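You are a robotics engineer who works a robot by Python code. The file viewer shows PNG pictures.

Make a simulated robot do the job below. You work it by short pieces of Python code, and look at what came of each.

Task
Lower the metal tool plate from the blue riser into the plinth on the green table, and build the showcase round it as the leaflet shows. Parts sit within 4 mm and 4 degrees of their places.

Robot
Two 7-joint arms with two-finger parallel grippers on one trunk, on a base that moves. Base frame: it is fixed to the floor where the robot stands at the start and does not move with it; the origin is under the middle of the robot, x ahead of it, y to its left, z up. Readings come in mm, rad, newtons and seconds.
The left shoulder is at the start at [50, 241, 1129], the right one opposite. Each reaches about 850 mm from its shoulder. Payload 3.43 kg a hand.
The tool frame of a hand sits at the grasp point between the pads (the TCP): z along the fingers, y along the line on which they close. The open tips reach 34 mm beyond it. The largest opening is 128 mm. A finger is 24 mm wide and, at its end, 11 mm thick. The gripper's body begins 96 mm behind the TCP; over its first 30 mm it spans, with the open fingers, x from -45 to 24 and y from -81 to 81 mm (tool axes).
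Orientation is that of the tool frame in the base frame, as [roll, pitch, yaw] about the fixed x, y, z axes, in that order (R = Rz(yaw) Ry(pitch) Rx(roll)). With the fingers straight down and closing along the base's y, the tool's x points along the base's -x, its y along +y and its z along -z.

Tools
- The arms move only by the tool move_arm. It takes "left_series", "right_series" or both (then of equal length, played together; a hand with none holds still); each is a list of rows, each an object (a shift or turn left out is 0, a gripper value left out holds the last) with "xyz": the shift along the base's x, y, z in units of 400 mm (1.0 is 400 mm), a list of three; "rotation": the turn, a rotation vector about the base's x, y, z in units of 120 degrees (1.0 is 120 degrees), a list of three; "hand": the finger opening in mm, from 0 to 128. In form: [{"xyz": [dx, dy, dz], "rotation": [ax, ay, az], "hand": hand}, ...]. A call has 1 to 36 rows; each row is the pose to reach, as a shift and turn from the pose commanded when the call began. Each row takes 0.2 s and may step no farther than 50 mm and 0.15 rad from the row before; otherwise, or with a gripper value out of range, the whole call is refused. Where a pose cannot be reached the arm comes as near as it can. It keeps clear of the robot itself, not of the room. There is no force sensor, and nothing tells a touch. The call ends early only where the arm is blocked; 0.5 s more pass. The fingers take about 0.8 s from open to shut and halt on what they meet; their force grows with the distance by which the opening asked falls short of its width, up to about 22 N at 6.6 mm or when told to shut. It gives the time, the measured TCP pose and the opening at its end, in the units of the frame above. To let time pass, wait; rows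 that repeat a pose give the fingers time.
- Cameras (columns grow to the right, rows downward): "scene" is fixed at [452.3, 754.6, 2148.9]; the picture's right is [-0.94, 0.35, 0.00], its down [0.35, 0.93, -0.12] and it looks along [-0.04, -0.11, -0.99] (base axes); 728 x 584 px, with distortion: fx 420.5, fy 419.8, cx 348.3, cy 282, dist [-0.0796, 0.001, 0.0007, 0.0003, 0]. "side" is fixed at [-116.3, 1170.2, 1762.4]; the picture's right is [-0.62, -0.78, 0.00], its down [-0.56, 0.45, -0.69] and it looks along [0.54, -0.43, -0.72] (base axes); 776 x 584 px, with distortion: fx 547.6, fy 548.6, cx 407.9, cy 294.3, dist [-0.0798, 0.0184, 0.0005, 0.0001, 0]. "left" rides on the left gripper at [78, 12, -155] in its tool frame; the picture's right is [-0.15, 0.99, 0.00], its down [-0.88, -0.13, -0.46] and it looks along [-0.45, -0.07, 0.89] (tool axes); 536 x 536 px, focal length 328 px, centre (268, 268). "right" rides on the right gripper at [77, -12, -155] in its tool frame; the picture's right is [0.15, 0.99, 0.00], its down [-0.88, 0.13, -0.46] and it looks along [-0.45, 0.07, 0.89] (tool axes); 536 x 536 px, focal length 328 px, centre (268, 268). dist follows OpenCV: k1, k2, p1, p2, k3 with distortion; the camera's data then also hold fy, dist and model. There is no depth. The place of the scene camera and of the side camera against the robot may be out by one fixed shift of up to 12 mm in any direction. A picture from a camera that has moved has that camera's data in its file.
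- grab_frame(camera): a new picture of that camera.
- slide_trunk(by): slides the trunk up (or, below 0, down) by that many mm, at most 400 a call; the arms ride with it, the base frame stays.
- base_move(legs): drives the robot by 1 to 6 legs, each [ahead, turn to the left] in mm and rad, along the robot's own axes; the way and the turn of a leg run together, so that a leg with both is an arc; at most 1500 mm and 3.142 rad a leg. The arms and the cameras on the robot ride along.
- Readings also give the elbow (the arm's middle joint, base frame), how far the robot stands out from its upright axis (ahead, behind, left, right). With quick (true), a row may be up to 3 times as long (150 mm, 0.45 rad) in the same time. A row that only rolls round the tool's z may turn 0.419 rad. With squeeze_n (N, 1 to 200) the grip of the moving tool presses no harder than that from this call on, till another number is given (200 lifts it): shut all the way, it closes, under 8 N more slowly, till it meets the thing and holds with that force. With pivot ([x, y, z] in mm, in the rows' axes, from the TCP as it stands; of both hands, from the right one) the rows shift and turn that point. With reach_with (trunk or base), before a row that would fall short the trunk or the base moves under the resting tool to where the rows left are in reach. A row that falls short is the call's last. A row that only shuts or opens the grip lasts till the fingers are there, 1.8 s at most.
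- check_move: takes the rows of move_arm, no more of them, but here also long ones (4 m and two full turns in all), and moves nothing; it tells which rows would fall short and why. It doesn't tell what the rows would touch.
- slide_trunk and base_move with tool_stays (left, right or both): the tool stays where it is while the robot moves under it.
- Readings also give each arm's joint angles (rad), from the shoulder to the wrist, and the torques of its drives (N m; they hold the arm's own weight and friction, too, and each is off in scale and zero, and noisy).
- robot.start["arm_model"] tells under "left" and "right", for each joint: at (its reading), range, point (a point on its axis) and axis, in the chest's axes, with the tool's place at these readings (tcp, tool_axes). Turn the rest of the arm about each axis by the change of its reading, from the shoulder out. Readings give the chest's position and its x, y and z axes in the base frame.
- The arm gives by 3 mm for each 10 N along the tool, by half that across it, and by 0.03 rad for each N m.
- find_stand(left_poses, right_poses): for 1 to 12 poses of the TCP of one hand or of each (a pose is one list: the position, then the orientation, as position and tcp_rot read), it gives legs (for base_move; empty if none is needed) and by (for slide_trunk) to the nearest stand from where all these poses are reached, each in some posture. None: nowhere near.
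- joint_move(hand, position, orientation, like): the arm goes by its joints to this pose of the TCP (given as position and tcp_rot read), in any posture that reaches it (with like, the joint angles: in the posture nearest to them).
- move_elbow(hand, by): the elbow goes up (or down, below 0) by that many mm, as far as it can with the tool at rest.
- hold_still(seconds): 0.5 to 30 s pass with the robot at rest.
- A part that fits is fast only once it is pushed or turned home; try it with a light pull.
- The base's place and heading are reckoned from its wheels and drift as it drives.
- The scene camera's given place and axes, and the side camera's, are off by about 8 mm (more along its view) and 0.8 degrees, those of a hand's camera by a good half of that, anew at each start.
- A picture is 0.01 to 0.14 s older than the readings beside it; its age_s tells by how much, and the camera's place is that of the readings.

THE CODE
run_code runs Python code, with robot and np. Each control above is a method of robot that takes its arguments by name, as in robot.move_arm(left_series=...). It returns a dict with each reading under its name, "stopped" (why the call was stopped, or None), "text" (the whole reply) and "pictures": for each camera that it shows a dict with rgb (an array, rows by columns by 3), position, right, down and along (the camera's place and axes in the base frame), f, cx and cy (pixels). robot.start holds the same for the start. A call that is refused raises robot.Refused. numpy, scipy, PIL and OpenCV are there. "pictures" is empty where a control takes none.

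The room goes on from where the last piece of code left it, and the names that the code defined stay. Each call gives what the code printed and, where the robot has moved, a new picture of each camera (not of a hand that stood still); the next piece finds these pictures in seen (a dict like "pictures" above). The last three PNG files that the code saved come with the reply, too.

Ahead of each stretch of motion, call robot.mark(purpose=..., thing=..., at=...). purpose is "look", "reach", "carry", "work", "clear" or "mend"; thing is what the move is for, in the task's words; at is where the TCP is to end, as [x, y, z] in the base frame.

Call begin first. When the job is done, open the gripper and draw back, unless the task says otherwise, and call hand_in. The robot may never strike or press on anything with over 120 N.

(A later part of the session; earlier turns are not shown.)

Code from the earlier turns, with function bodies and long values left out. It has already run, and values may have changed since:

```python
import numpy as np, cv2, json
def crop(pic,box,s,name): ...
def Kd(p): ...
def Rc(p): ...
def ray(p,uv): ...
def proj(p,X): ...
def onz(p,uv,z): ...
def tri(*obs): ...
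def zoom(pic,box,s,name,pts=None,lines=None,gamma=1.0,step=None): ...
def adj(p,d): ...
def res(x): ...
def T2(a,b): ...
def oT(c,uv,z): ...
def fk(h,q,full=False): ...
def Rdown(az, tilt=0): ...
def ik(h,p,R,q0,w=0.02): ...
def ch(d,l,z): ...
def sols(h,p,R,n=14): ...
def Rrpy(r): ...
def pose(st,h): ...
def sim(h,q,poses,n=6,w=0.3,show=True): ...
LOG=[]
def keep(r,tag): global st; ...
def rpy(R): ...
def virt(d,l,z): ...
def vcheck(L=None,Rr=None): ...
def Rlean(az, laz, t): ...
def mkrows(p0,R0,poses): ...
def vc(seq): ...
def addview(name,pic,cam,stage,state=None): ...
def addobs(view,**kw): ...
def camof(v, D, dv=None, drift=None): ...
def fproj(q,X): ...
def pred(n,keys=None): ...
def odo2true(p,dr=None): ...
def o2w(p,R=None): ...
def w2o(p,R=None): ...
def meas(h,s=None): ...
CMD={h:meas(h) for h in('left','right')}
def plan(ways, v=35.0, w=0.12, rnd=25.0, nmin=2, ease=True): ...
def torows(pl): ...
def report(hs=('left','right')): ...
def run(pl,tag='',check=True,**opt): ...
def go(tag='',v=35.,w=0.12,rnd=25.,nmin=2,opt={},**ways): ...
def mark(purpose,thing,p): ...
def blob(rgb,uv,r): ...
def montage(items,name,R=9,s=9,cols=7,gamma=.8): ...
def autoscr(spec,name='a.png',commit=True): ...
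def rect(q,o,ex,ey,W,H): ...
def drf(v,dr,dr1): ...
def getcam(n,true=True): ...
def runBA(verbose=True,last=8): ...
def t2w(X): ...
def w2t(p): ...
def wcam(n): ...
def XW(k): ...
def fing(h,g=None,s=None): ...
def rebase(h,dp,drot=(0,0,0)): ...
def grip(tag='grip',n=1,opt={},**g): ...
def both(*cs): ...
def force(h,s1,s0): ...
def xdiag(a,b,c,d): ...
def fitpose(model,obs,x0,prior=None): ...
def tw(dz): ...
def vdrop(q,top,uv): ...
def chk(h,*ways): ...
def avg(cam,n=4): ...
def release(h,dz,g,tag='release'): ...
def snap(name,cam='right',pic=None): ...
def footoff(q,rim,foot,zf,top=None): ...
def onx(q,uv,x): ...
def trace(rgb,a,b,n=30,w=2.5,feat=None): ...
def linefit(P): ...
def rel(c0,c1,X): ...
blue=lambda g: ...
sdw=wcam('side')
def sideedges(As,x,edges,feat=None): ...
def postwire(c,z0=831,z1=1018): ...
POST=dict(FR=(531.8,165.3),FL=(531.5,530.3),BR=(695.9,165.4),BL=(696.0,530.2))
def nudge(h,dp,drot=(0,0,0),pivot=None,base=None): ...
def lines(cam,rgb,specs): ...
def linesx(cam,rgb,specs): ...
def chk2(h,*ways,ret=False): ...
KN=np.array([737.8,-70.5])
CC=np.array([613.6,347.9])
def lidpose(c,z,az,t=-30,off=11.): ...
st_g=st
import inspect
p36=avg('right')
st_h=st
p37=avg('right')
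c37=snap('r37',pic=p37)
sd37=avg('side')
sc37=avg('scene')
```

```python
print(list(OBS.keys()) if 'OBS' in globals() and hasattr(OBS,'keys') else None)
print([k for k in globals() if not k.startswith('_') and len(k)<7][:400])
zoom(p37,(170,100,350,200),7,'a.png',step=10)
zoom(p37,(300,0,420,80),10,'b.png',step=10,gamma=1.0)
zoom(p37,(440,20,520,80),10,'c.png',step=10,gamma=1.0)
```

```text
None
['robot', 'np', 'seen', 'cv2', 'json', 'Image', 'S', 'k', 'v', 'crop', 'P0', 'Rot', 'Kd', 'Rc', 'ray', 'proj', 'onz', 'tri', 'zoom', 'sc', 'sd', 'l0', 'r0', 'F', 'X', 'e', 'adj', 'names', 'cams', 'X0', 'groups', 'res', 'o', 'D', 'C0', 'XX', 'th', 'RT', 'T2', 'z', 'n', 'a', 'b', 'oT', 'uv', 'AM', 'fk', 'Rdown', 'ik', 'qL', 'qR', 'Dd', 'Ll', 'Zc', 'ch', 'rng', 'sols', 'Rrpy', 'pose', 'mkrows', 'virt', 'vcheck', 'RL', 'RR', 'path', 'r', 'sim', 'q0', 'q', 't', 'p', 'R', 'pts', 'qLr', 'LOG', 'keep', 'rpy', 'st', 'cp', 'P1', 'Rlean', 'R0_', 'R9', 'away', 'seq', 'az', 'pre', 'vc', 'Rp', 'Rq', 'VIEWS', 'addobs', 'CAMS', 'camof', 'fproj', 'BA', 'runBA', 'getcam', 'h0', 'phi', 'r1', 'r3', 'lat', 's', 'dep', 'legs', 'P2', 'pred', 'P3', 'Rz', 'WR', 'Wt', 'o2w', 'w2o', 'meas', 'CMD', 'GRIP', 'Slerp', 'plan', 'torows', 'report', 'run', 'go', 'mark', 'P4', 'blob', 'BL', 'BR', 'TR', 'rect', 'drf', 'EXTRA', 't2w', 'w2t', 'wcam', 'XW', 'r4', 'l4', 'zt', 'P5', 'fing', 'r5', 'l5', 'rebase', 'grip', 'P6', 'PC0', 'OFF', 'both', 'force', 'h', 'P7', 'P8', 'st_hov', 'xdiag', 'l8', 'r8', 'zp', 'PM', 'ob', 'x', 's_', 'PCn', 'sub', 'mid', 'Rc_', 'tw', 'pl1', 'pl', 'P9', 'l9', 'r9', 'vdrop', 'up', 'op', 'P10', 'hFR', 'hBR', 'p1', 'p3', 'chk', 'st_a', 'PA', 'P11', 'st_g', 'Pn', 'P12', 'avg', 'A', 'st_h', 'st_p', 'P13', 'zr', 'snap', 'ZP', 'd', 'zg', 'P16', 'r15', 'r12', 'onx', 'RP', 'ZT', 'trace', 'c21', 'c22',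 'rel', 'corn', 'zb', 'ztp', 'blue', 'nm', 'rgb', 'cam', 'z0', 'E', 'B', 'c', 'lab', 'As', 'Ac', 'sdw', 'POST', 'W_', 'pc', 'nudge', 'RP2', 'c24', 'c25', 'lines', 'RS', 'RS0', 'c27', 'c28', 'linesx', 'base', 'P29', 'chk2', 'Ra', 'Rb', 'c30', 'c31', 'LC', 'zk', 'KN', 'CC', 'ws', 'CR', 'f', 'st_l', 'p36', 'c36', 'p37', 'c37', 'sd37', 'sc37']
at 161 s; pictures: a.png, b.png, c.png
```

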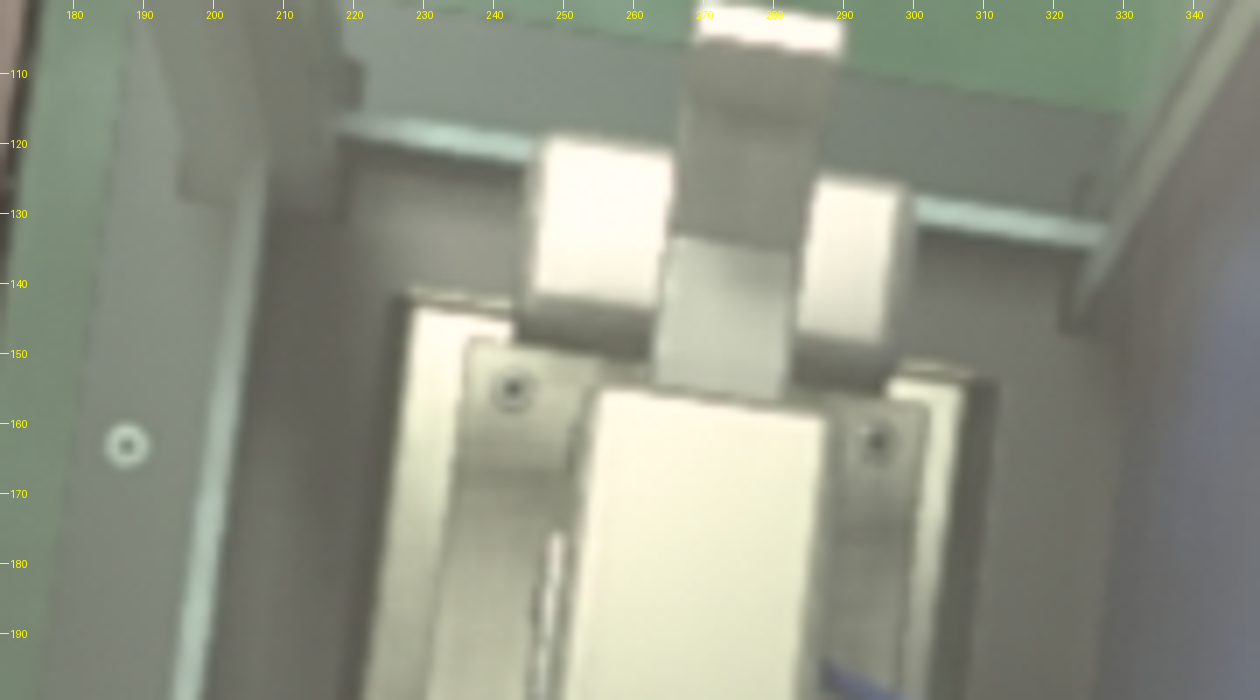

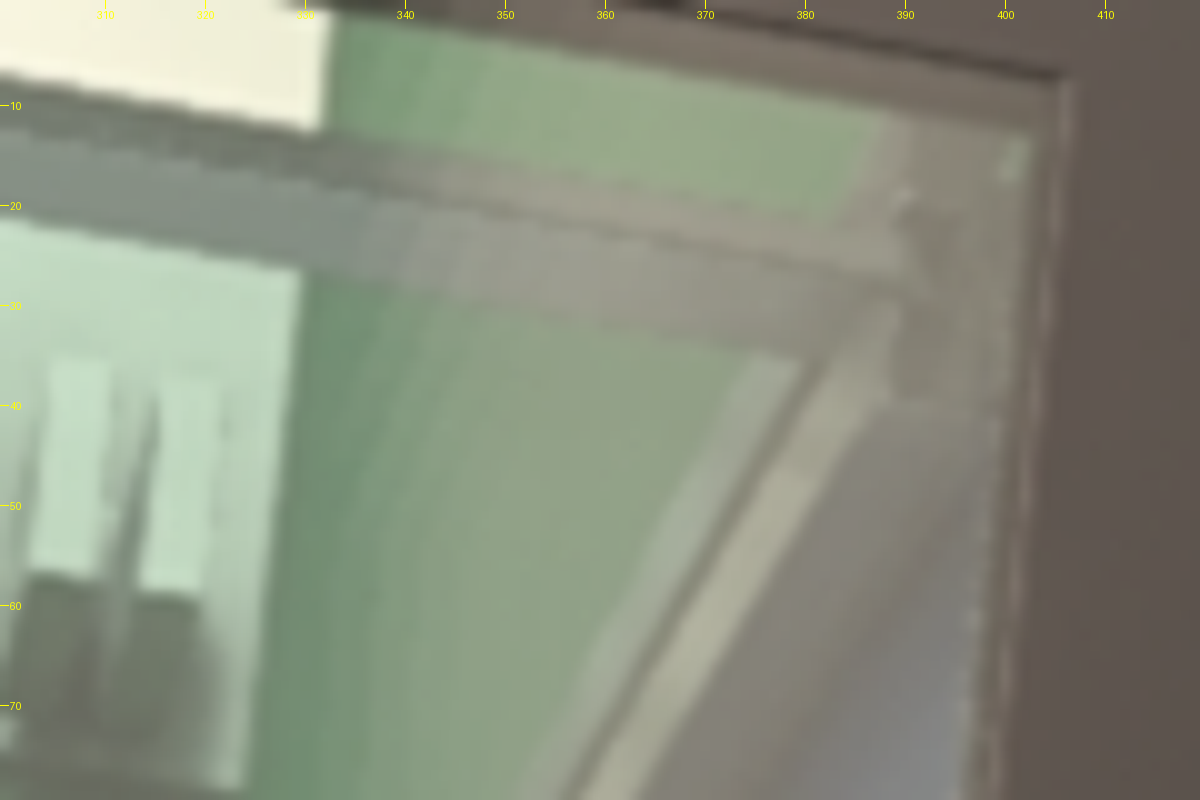

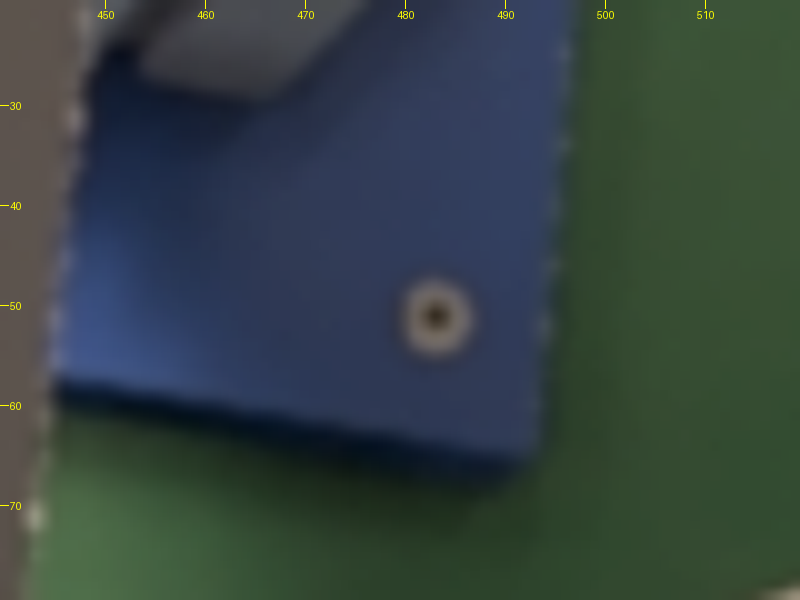

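```python
print('deck',onz(c37,(242.6,155.3),906),onz(c37,(294.6,162.6),906))
print('scrB',onz(c37,(187.5,163.2),XW('scrB')[2]),XW('scrB'))
c35=wcam('r35')
def lidedges(cam,rgb,zl):
    out={}
    for nm,a,b in [('oL',(136.5,10),(87,350)),('iL',(186.5,10),(139,355)),('oR',(447,10),(413,380)),('iR',(402,20),(373,310))]:
        T=np.array(trace(rgb,a,b,n=40,w=3.5))
        P=np.array([onz(cam,t,zl) for t in T])
        out[nm]=(T,P)
    return out
for nm,cam,zl in [('r35',c35,817),('r37',c37,817+225.4)]:
    E_=lidedges(cam,cam['rgb'],zl)
    for k,(T,P) in E_.items():
        if nm=='r35':
            A_=np.polyfit(P[:,0]-737.8,P[:,1],1); r_=P[:,1]-np.polyval(A_,P[:,0]-737.8)
        else:
            A_=np.polyfit(P[:,1]-347.9,P[:,0],1); r_=P[:,0]-np.polyval(A_,P[:,1]-347.9)
        print(nm,k,'slope mrad',round(A_[0]*1000,1),'at centre',round(A_[1],2),'rms',round(r_.std(),2))
K0=np.array([[KN[0],KN[1],846.4]])
print('knob r35',onz(c35,(273,244.3),846.4),'r37',onz(c37,(273,244.3),846.4+225.4))
LCs=np.array([[737.9+sx*199.5,-70+sy*99.5,817] for sx,sy in [(1,1),(1,-1),(-1,-1),(-1,1)]])
L37=rel(c35,c37,LCs); print(L37, L37.mean(0))
print(postwire(POST['BL']) if isinstance(POST,dict) else POST)
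```

```text
deck [583.62 458.88 906.  ] [639.13 459.27 906.  ]
scrB [512.57 467.5  831.32] [512.84 468.08 831.32]
r35 oL slope mrad -1.2 at centre 29.68 rms 0.25
r35 iL slope mrad -4.6 at centre -0.21 rms 0.33
r35 oR slope mrad 1.9 at centre -170.19 rms 0.15
r35 iR slope mrad -1.2 at centre -140.14 rms 0.15
r37 oL slope mrad 5.1 at centre 513.67 rms 0.36
r37 iL slope mrad -2.7 at centre 544.19 rms 0.58
r37 oR slope mrad 5.0 at centre 714.81 rms 0.78
r37 iR slope mrad 0.8 at centre 683.77 rms 0.46
knob r35 [736.69 -70.23 846.4 ] r37 [ 613.6  348.7 1071.8]
[[ 514.38  549.45 1042.13]
 [ 713.38  549.03 1043.11]
 [ 712.54  150.04 1044.08]
 [ 513.54  150.45 1043.1 ]] [ 613.46  349.74 1043.1 ]
[array([[ 683.5,  517.7, 1018. ],
       [ 708.5,  517.7, 1018. ],
       [ 708.5,  542.7, 1018. ],
       [ 683.5,  542.7, 1018. ],
       [ 683.5,  517.7, 1018. ]]), array([[ 683.5,  517.7,  831. ],
       [ 683.5,  517.7, 1018. ]]), array([[ 708.5,  517.7,  831. ],
       [ 708.5,  517.7, 1018. ]]), array([[ 708.5,  542.7,  831. ],
       [ 708.5,  542.7, 1018. ]]), array([[ 683.5,  542.7,  831. ],
       [ 683.5,  542.7, 1018. ]])]
at 161 s; pictures: none, as the robot has not moved
```

```python
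print('post BL inner corner',onz(c37,(388.6,39.4),1018.5), 'outer-y inner-x corner', onz(c37,(389.5,18.5),1018.5))
print('lid inner corner top',onz(c37,(406.5,7.2),1042.3),'r35',onz(c35,(406.5,7.2),817))
# left pane top edges
for a,b in [((302,7.3),(330,12.3)),((302,13.2),(330,17.6))]:
    print('pane',onz(c37,a,1018),onz(c37,b,1018))
def boxw(L,h):
    top=np.vstack([L,L[:1]]); bot=top-[0,0,h]
    return [top,bot]+[np.array([p_,p_-[0,0,h]]) for p_ in L]
wires=boxw(L37,16)
for k in POST: wires+=postwire(POST[k])
zoom(sd37,(365,260,495,400),8,'a.png',gamma=0.6,lines=[np.array([fproj(sdw,x_) for x_ in w_]) for w_ in wires],step=10)
zoom(sd37,(365,260,495,400),8,'b.png',gamma=0.6,step=10)
zoom(c35['rgb'],(300,0,420,80),10,'c.png',step=10,gamma=1.0)
```

```text
post BL inner corner [ 685.03  517.76 1018.5 ] outer-y inner-x corner [ 684.06  533.85 1018.5 ]
lid inner corner top [ 686.05  522.12 1042.3 ] r35 [ 909.72 -141.91  817.  ]
pane [ 618.34  530.67 1018.  ] [ 639.26  530.75 1018.  ]
pane [ 618.85  526.24 1018.  ] [ 639.71  526.74 1018.  ]
Traceback (most recent call last):
  File "code92", line 11, in <module>
    zoom(sd37,(365,260,495,400),8,'a.png',gamma=0.6,lines=[np.array([fproj(sdw,x_) for x_ in w_]) for w_ in wires],step=10)
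    ~~~~^^^^^^^^^^^^^^^^^^^^^^^^^^^^^^^^^^^^^^^^^^^^^^^^^^^^^^^^^^^^^^^^^^^^^^^^^^^^^^^^^^^^^^^^^^^^^^^^^^^^^^^^^^^^^^^^^^^
  File "code2", line 52, in zoom
    d.line([f(*q) for q in L],fill=(255,0,255))
            ~^^^^
TypeError: zoom.<locals>.<lambda>() missing 1 required positional argument: 'v'
at 161 s; pictures: none, as the robot has not moved
```

```python
def pw(cam,wires): return [np.array(fproj(cam,np.array(w_))).reshape(-1,2) for w_ in wires]
zoom(sd37,(365,260,495,400),8,'a.png',gamma=0.6,lines=pw(sdw,wires),step=10)
zoom(sd37,(365,260,495,400),8,'b.png',gamma=0.6,step=10)
zoom(c35,(300,0,420,80),10,'c.png',step=10,gamma=1.0)
```

```text
at 161 s; pictures: a.png, b.png, c.png
```

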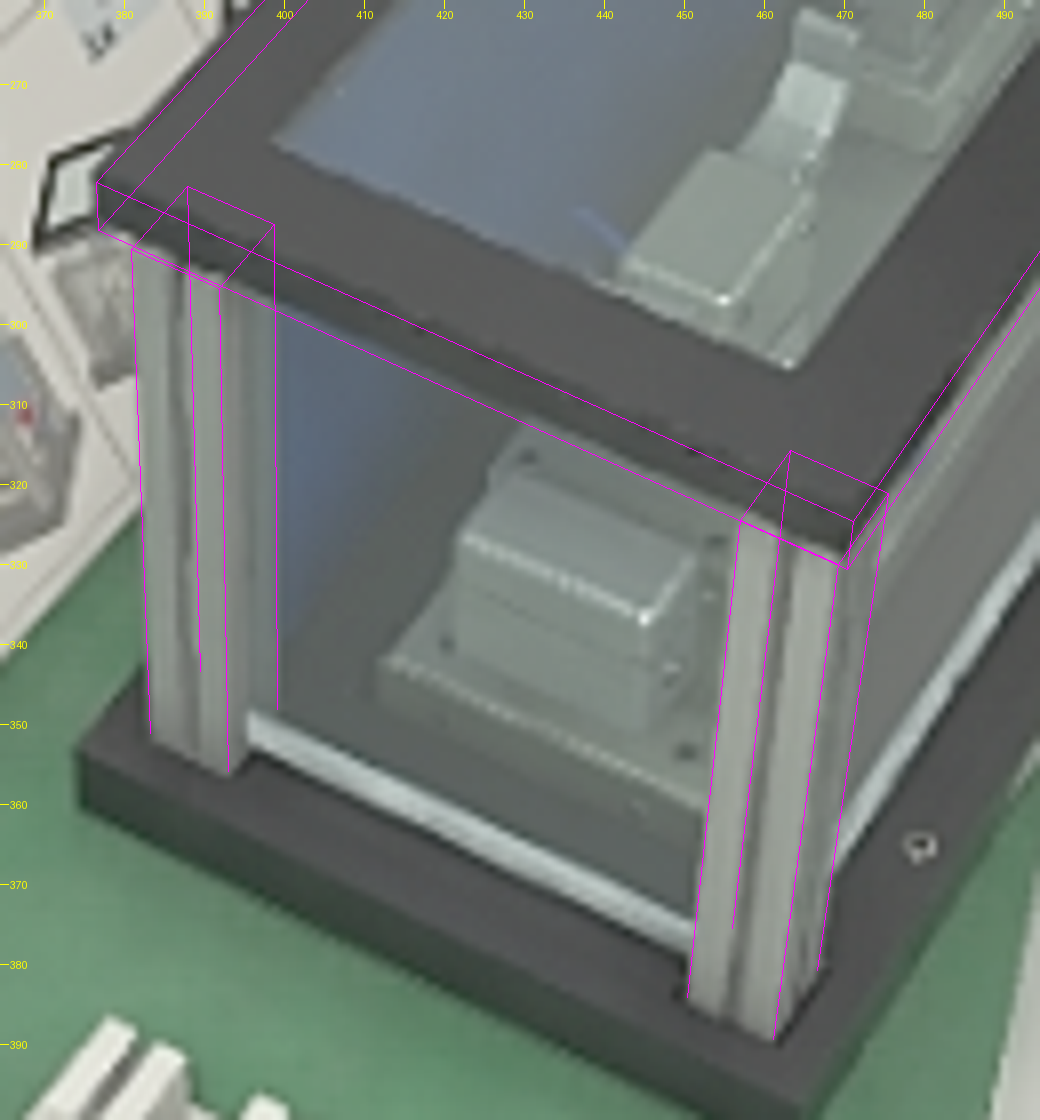

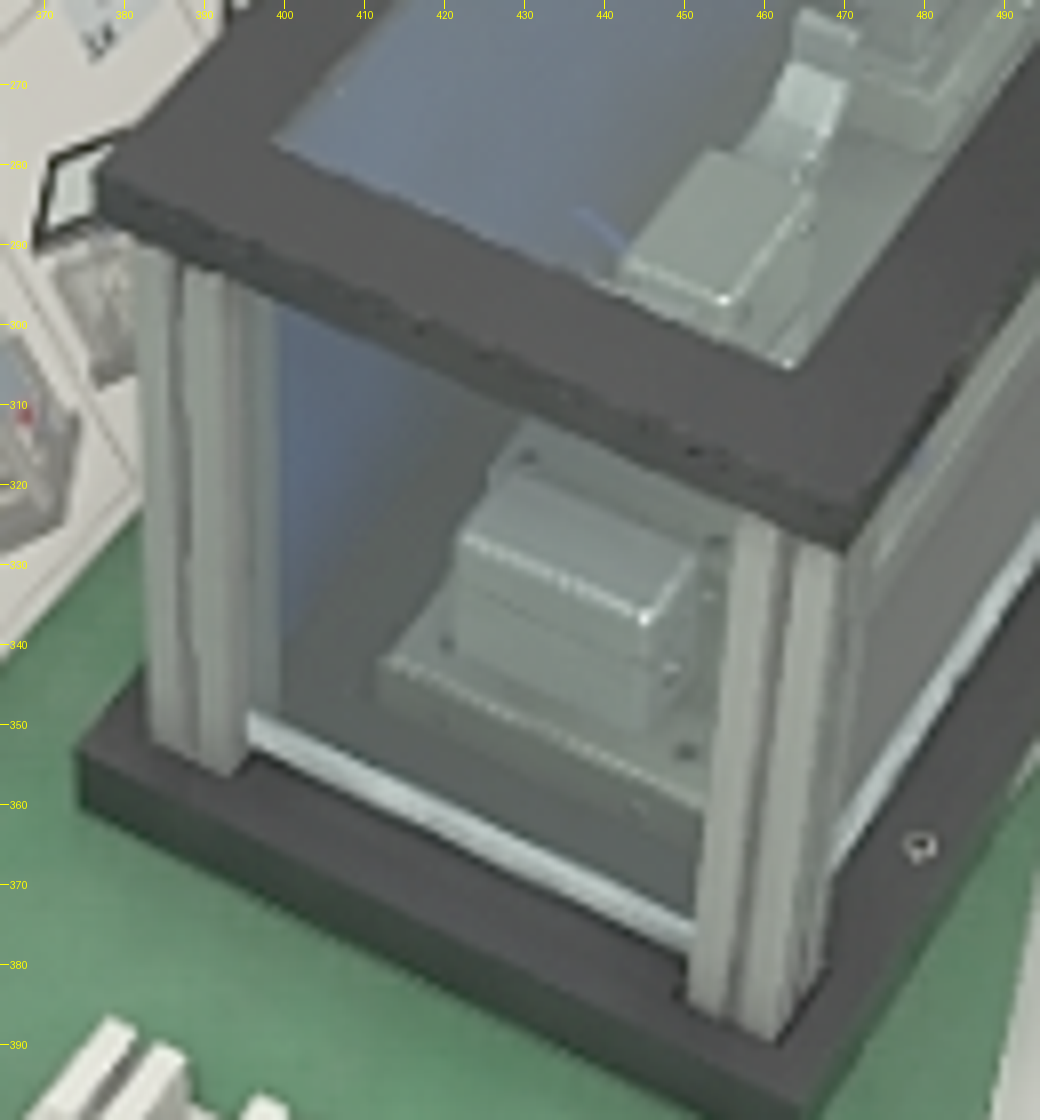

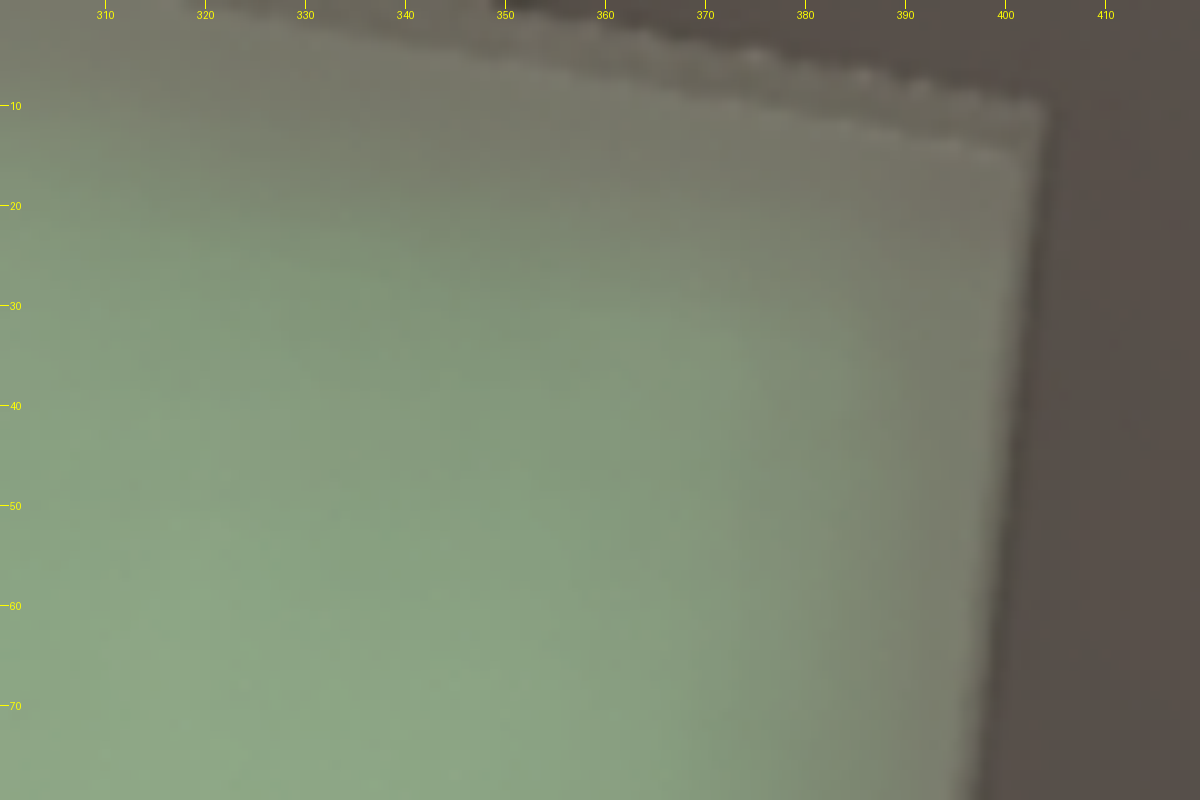

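```python
from scipy.ndimage import map_coordinates
g=p37['rgb'].astype(float).mean(2)
P=[]
for v_ in np.arange(135,305,6):
    u0=205.3+(v_-130)*(181-205.3)/(312-130)
    us=np.arange(u0-5,u0+5,0.1); pr=map_coordinates(g,[np.full_like(us,v_),us],order=1)
    w_=np.clip(pr-(pr.max()+max(pr[0],pr[-1]))/2,0,None); P.append(onz(c37,((us*w_).sum()/w_.sum(),v_),833))
P=np.array(P); A_=np.polyfit(P[:,1]-347.9,P[:,0],1); print('pane foot',A_[0]*1000,A_[1],(P[:,0]-np.polyval(A_,P[:,1]-347.9)).std())
T=np.array(trace(p37['rgb'],(186,115),(160,310),n=30,w=3)); P=np.array([onz(c37,t,831) for t in T]); A_=np.polyfit(P[:,1]-347.9,P[:,0],1); print('plinth front',A_[0]*1000,A_[1],(P[:,0]-np.polyval(A_,P[:,1]-347.9)).std())
scw=wcam('scene')
zoom(sc37,(230,175,400,352),6,'a.png',gamma=0.7,lines=pw(scw,boxw(L37,16)),step=10)
print(type(LOG),len(LOG), type(LOG[-1]), LOG[-1].keys() if hasattr(LOG[-1],'keys') else LOG[-1])
```

```text
pane foot -0.7726270260658167 529.2451693801883 0.05876966809761707
plinth front 2.4075222624489845 503.00445798076123 0.6617251916349574
<class 'list'> 65 <class 'tuple'> ('lid over', {'stopped': None, 'text': "clock: 161.0\nleft_position: [186.2, 1164.0, 1201.3]\nleft_tcp_rot: [3.141, 0.175, 1.925]\nleft_gripper_width: 83.7\nleft_joint angles: [2.229, 1.323, -1.644, 1.792, 2.046, -1.99, -1.0]\nleft_joint torques: [7.23, -5.75, 5.17, -1.6, 0.07, 0.15, -0.07]\nleft_elbow: [-85.2, 1219.9, 1283.1]\nright_position: [440.5, 520.9, 1080.4]\nright_tcp_rot: [3.135, -0.522, 1.932]\nright_gripper_width: 29.2\nright_joint angles: [1.567, 1.587, -1.36, 2.072, -1.03, 1.471, -1.014]\nright_joint torques: [6.99, 0.74, 8.9, -1.65, 1.2, -0.71, 0.01]\nright_elbow: [278.8, 193.2, 1226.6]\nright joints allow a turn about the tool's z of: [4.014, -1.92]\ntrunk travel left (down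, up): [-397.0, 4.0]\nrobot x, y, heading: [2.4, 677.6, 0.399]\nstands out: [423.0, 280.0, 597.0, 611.0]\nchest position: [6.3, 675.8, 1224.3]\nchest axes: [[0.9203, 0.3912, -0.0002], [-0.3912, 0.9203, 0.0003], [0.0003, -0.0002, 1.0]]", 'clock': 161.0, 'left_position': [186.2, 1164.0, 1201.3], 'left_tcp_rot': [3.141, 0.175, 1.925], 'left_gripper_width': 83.7, 'left_joint angles': [2.229, 1.323, -1.644, 1.792, 2.046, -1.99, -1.0], 'left_joint torques': [7.23, -5.75, 5.17, -1.6, 0.07, 0.15, -0.07], 'left_elbow': [-85.2, 1219.9, 1283.1], 'right_position': [440.5, 520.9, 1080.4], 'right_tcp_rot': [3.135, -0.522, 1.932], 'right_gripper_width': 29.2, 'right_joint angles': [1.567, 1.587, -1.36, 2.072, -1.03, 1.471, -1.014], 'right_joint torques': [6.99, 0.74, 8.9, -1.65, 1.2, -0.71, 0.01], 'right_elbow': [278.8, 193.2, 1226.6], "right joints allow a turn about the tool's z of": [4.014, -1.92], 'trunk travel left (down, up)': [-397.0, 4.0], 'robot x, y, heading': [2.4, 677.6, 0.399], 'stands out': [423.0, 280.0, 597.0, 611.0], 'chest position': [6.3, 675.8, 1224.3], 'chest axes': [[0.9203, 0.3912, -0.0002], [-0.3912, 0.9203, 0.0003], [0.0003, -0.0002, 1.0]], 'pictures': {}})
at 161 s; pictures: a.png
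```

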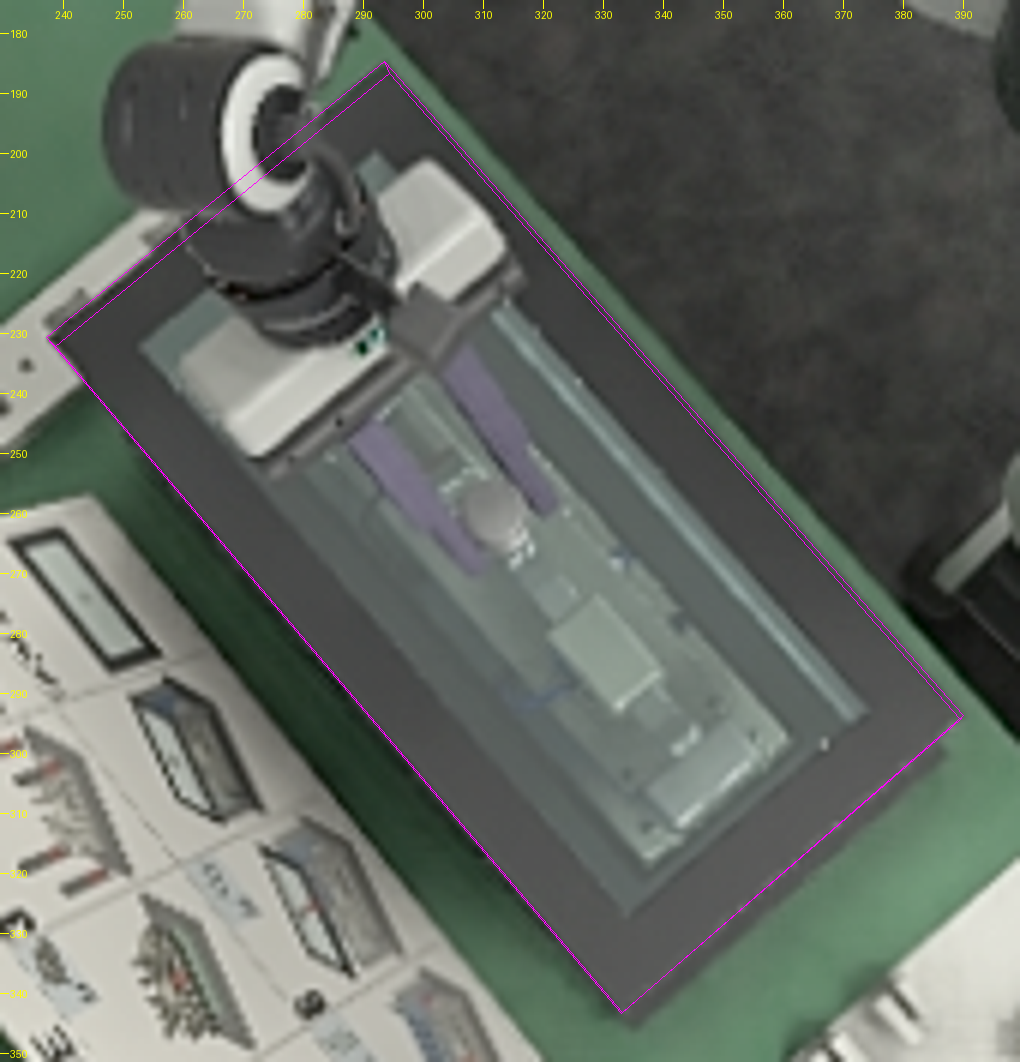

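```python
pT,RT_=nudge('right',(-0.6,-1.6,-3),(-6,3,2),pivot=np.array([613.7,349.3,1032.]))
print(pT,CMD['right'][0])
go('lid down 1',v=5,rnd=1,right=[(pT,RT_),(pT+[0,0,-11],RT_)])
print(force('right',st,st_h))
p38=avg('right'); c38=snap('r38',pic=p38)
zoom(p38,(300,0,420,80),10,'c.png',step=10,gamma=1.0)
sd38=avg('side')
zoom(sd38,(365,260,495,400),8,'b.png',gamma=0.6,step=10)
```

```text
[ 613.18  335.61 1080.07] [ 613.6  336.9 1083. ]
{"right joints allow a turn about the tool's z of": [4.014, -1.92]}
right p [ 614.37  335.9  1066.6 ] err [ 1.2   0.29 -2.47] rot mrad [-5.6  -0.74 -5.11] grip 29.2 q [ 1.54  1.59 -1.38  2.07 -1.05  1.45 -1.03] tq [ 6.94  0.53  9.02 -1.07  1.07 -0.72  0.03]
chest [ 261.13  634.72 1224.3 ] clock 162.3
[ 0.07  0.49 -0.44]
at 162 s; pictures: scene, right, side, c.png, b.png
```

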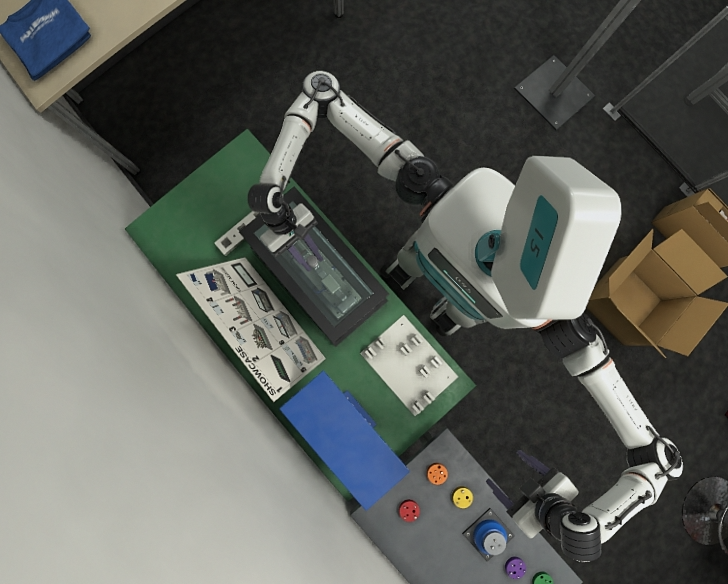

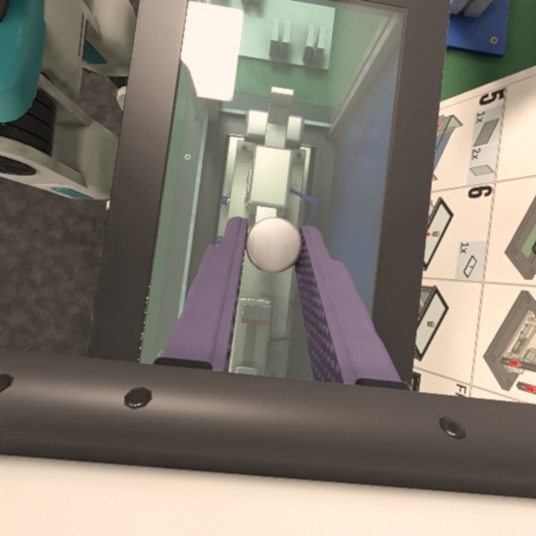

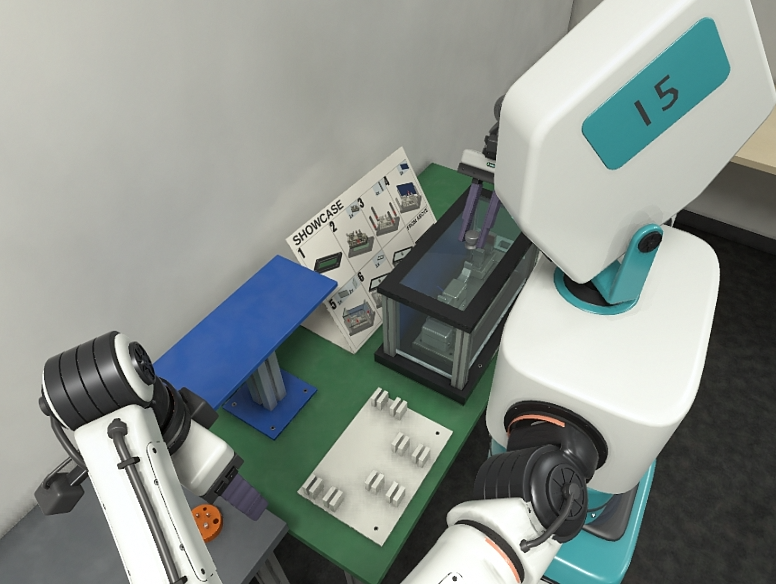

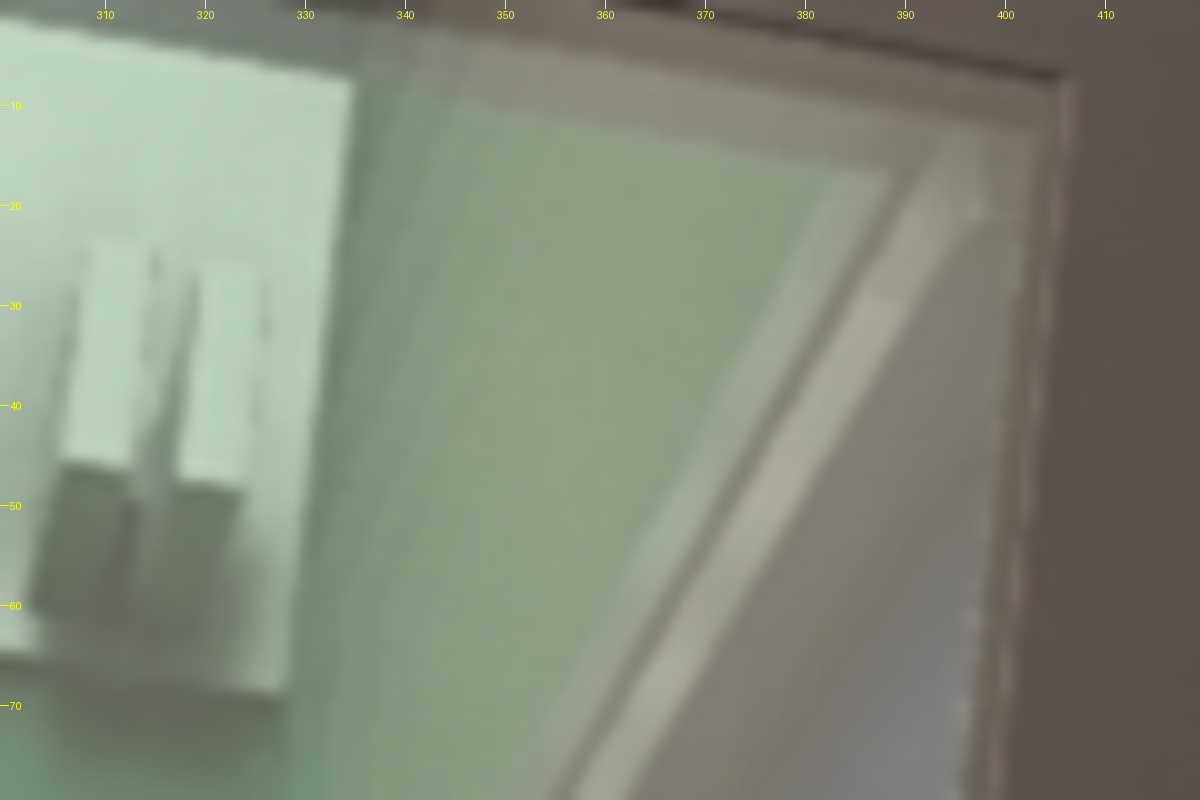

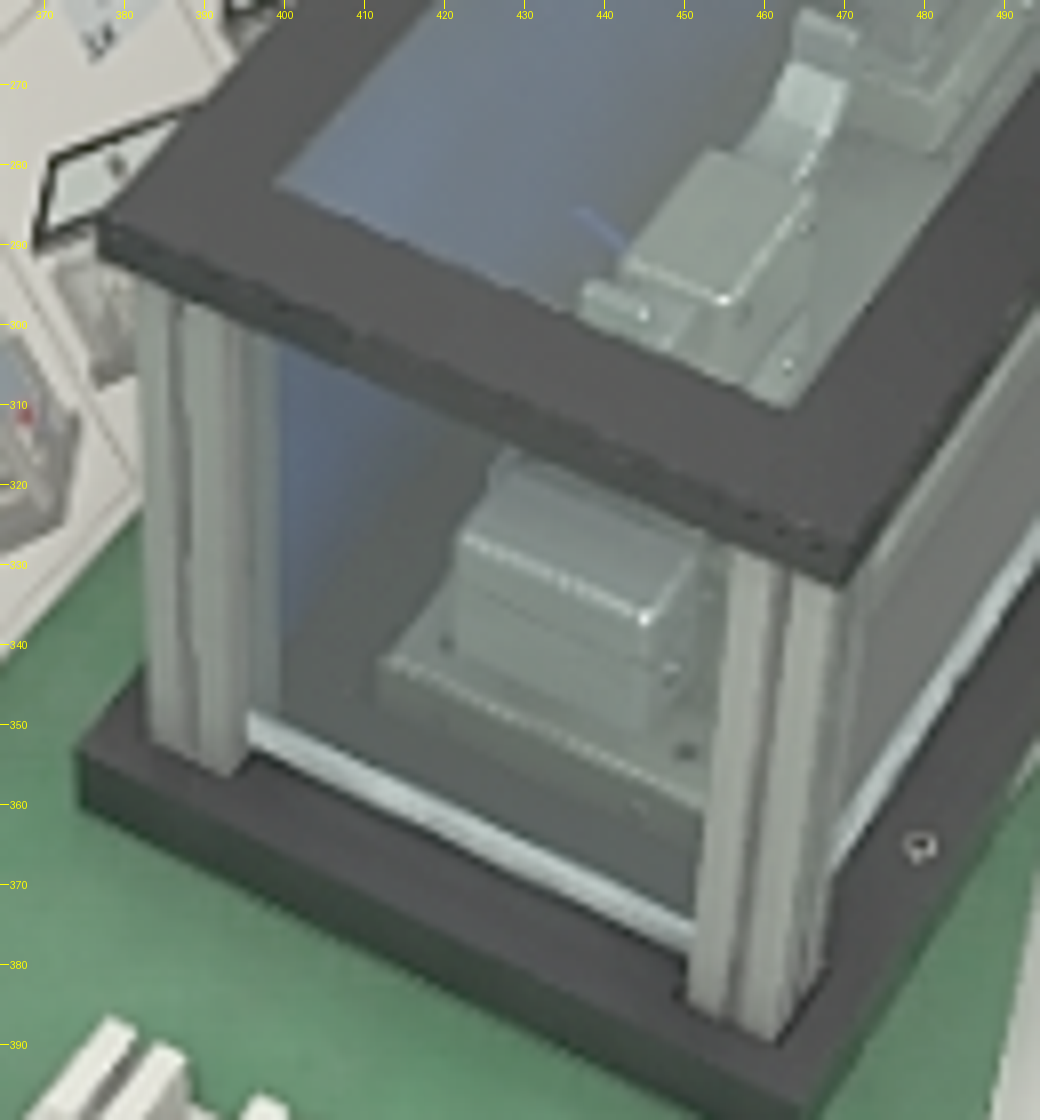

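```python
go('lid down 2',v=4,rnd=1,right=[(pT+[-0.3,0,-21.5],RT_)])
print(force('right',st,st_h))
p39=avg('right'); c39=snap('r39',pic=p39)
zoom(p39,(300,0,420,80),10,'c.png',step=10,gamma=1.0)
sd39=avg('side')
zoom(sd39,(365,260,495,400),8,'b.png',gamma=0.6,step=10)
```

```text
{"right joints allow a turn about the tool's z of": [4.014, -1.92]}
right p [ 612.64  335.27 1061.3 ] err [-0.24 -0.34  2.73] rot mrad [-0.6  -3.36 -4.59] grip 29.2 q [ 1.52  1.59 -1.39  2.08 -1.06  1.43 -1.04] tq [ 3.8   1.83  6.14 -0.99  0.12  0.01 -0.05]
chest [ 261.38  636.23 1225.2 ] clock 163.5
[-1.14 -1.44 -9.4 ]
at 164 s; pictures: scene, right, side, c.png, b.png
```

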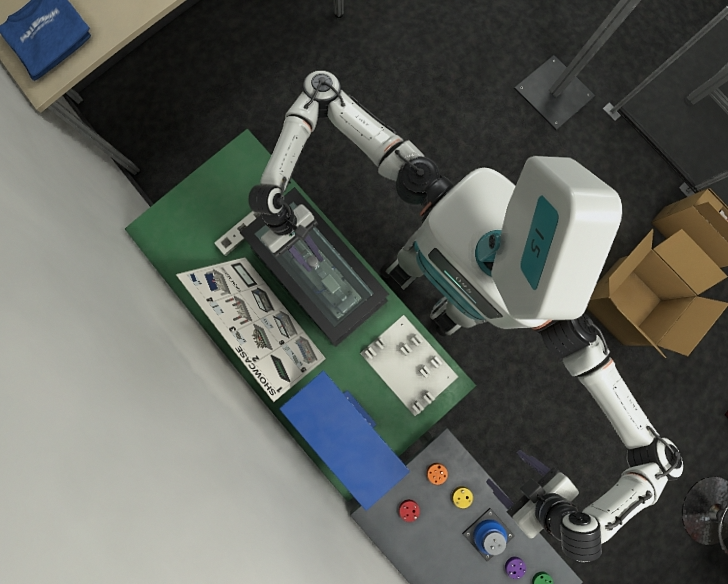

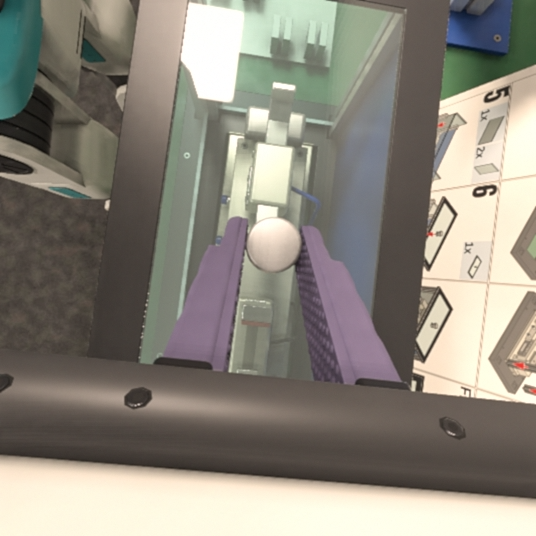

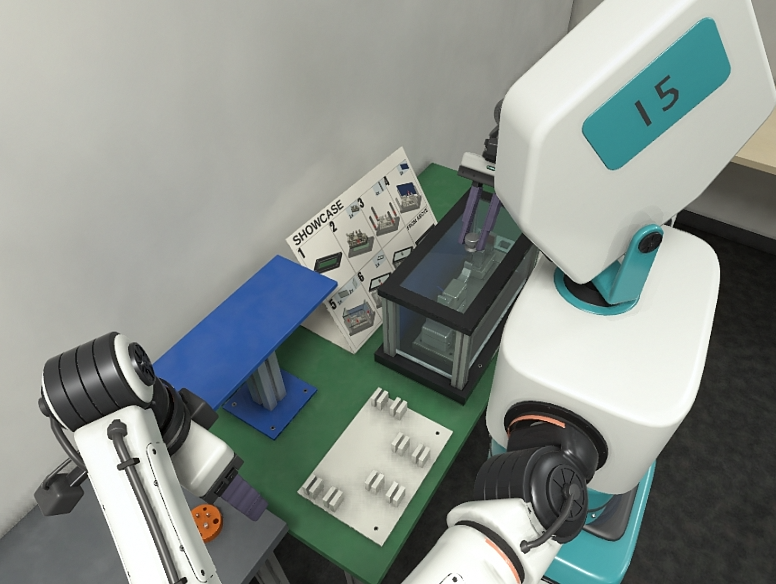

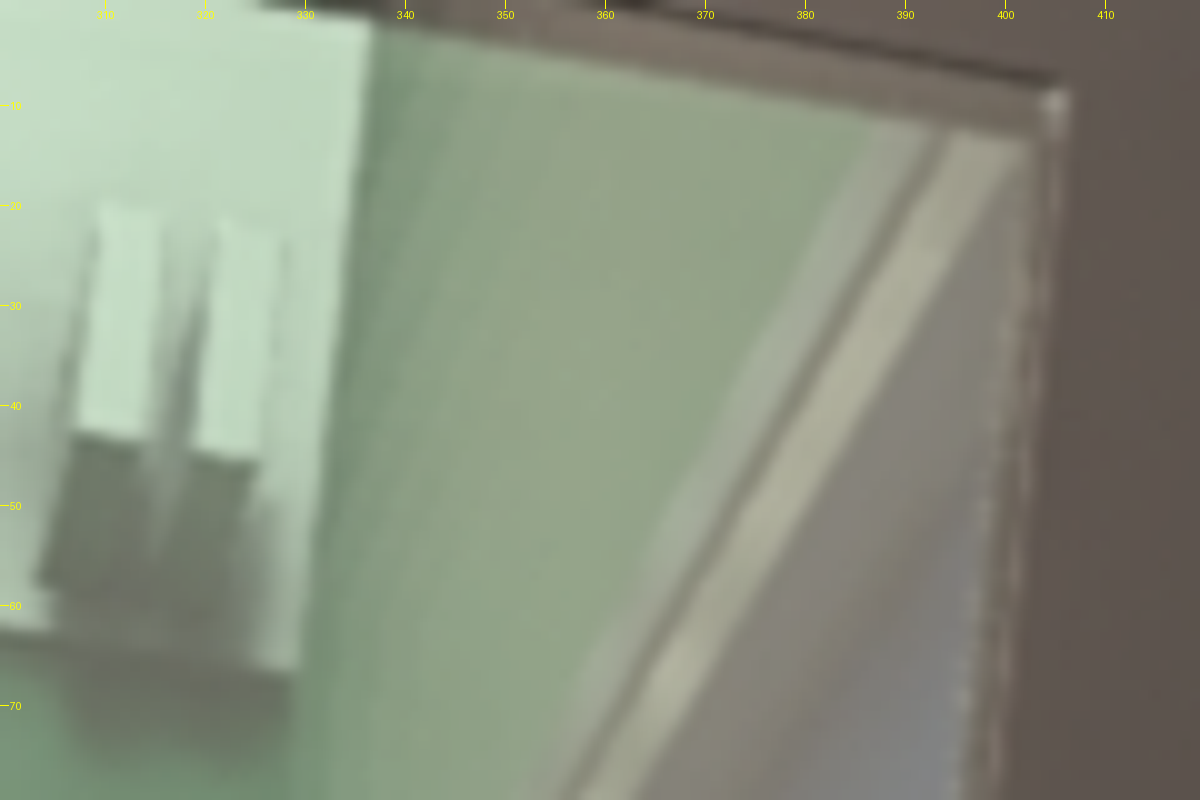

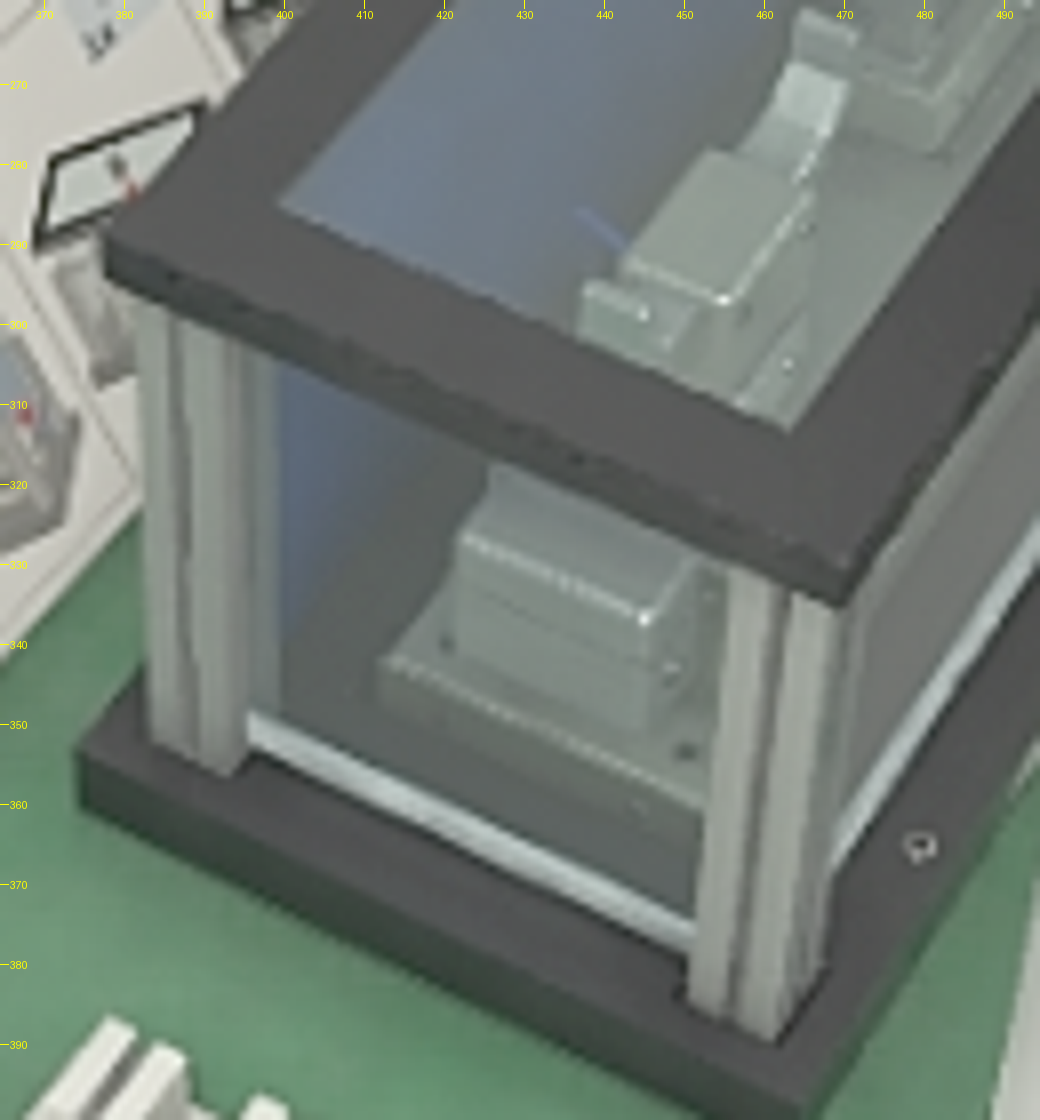

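```python
endp=lidpose((600,250),1260,80)
print(chk2('right',lidpose(CC+np.array([0,-15]),1120,90),endp))
mark('clear','lid',endp[0])
release('right',2,60)
go('away',v=40,rnd=30,right=[lidpose(CC+np.array([0,-15]),1120,90),endp])
p40=avg('right'); c40=snap('r40',pic=p40)
zoom(p40,(0,0,536,536),2,'a.png')
sd40=avg('side'); sc40=avg('scene')
zoom(sd40,(360,160,580,410),5,'b.png',gamma=0.7)
zoom(sc40,(165,165,415,415),5,'c.png',gamma=0.7)
```

```text
every row is in reach
{"right joints allow a turn about the tool's z of": [4.014, -1.92]}
right p [ 612.59  335.71 1060.4 ] err [-0.28  0.11 -0.17] rot mrad [-0.6  -3.36 -4.59] grip 60.2 q [ 1.52  1.6  -1.39  2.08 -1.06  1.43 -1.05] tq [ 5.33  0.75  7.51 -0.84  0.5  -0.4   0.09]
chest [ 261.5   635.97 1225.  ] clock 164.4
{"right joints allow a turn about the tool's z of": [3.84, -2.094]}
right p [ 597.92  238.99 1259.3 ] err [-0.17 -0.18 -0.7 ] rot mrad [-1.42 -4.67  0.34] grip 60.2 q [ 2.69  1.5  -1.94  1.66 -0.88  2.01 -0.85] tq [  5.19 -10.     6.61  -1.35   0.45  -0.5    0.03]
chest [ 260.    634.82 1227.5 ] clock 167.1
at 167 s; pictures: scene, right, side, a.png, b.png, c.png
```

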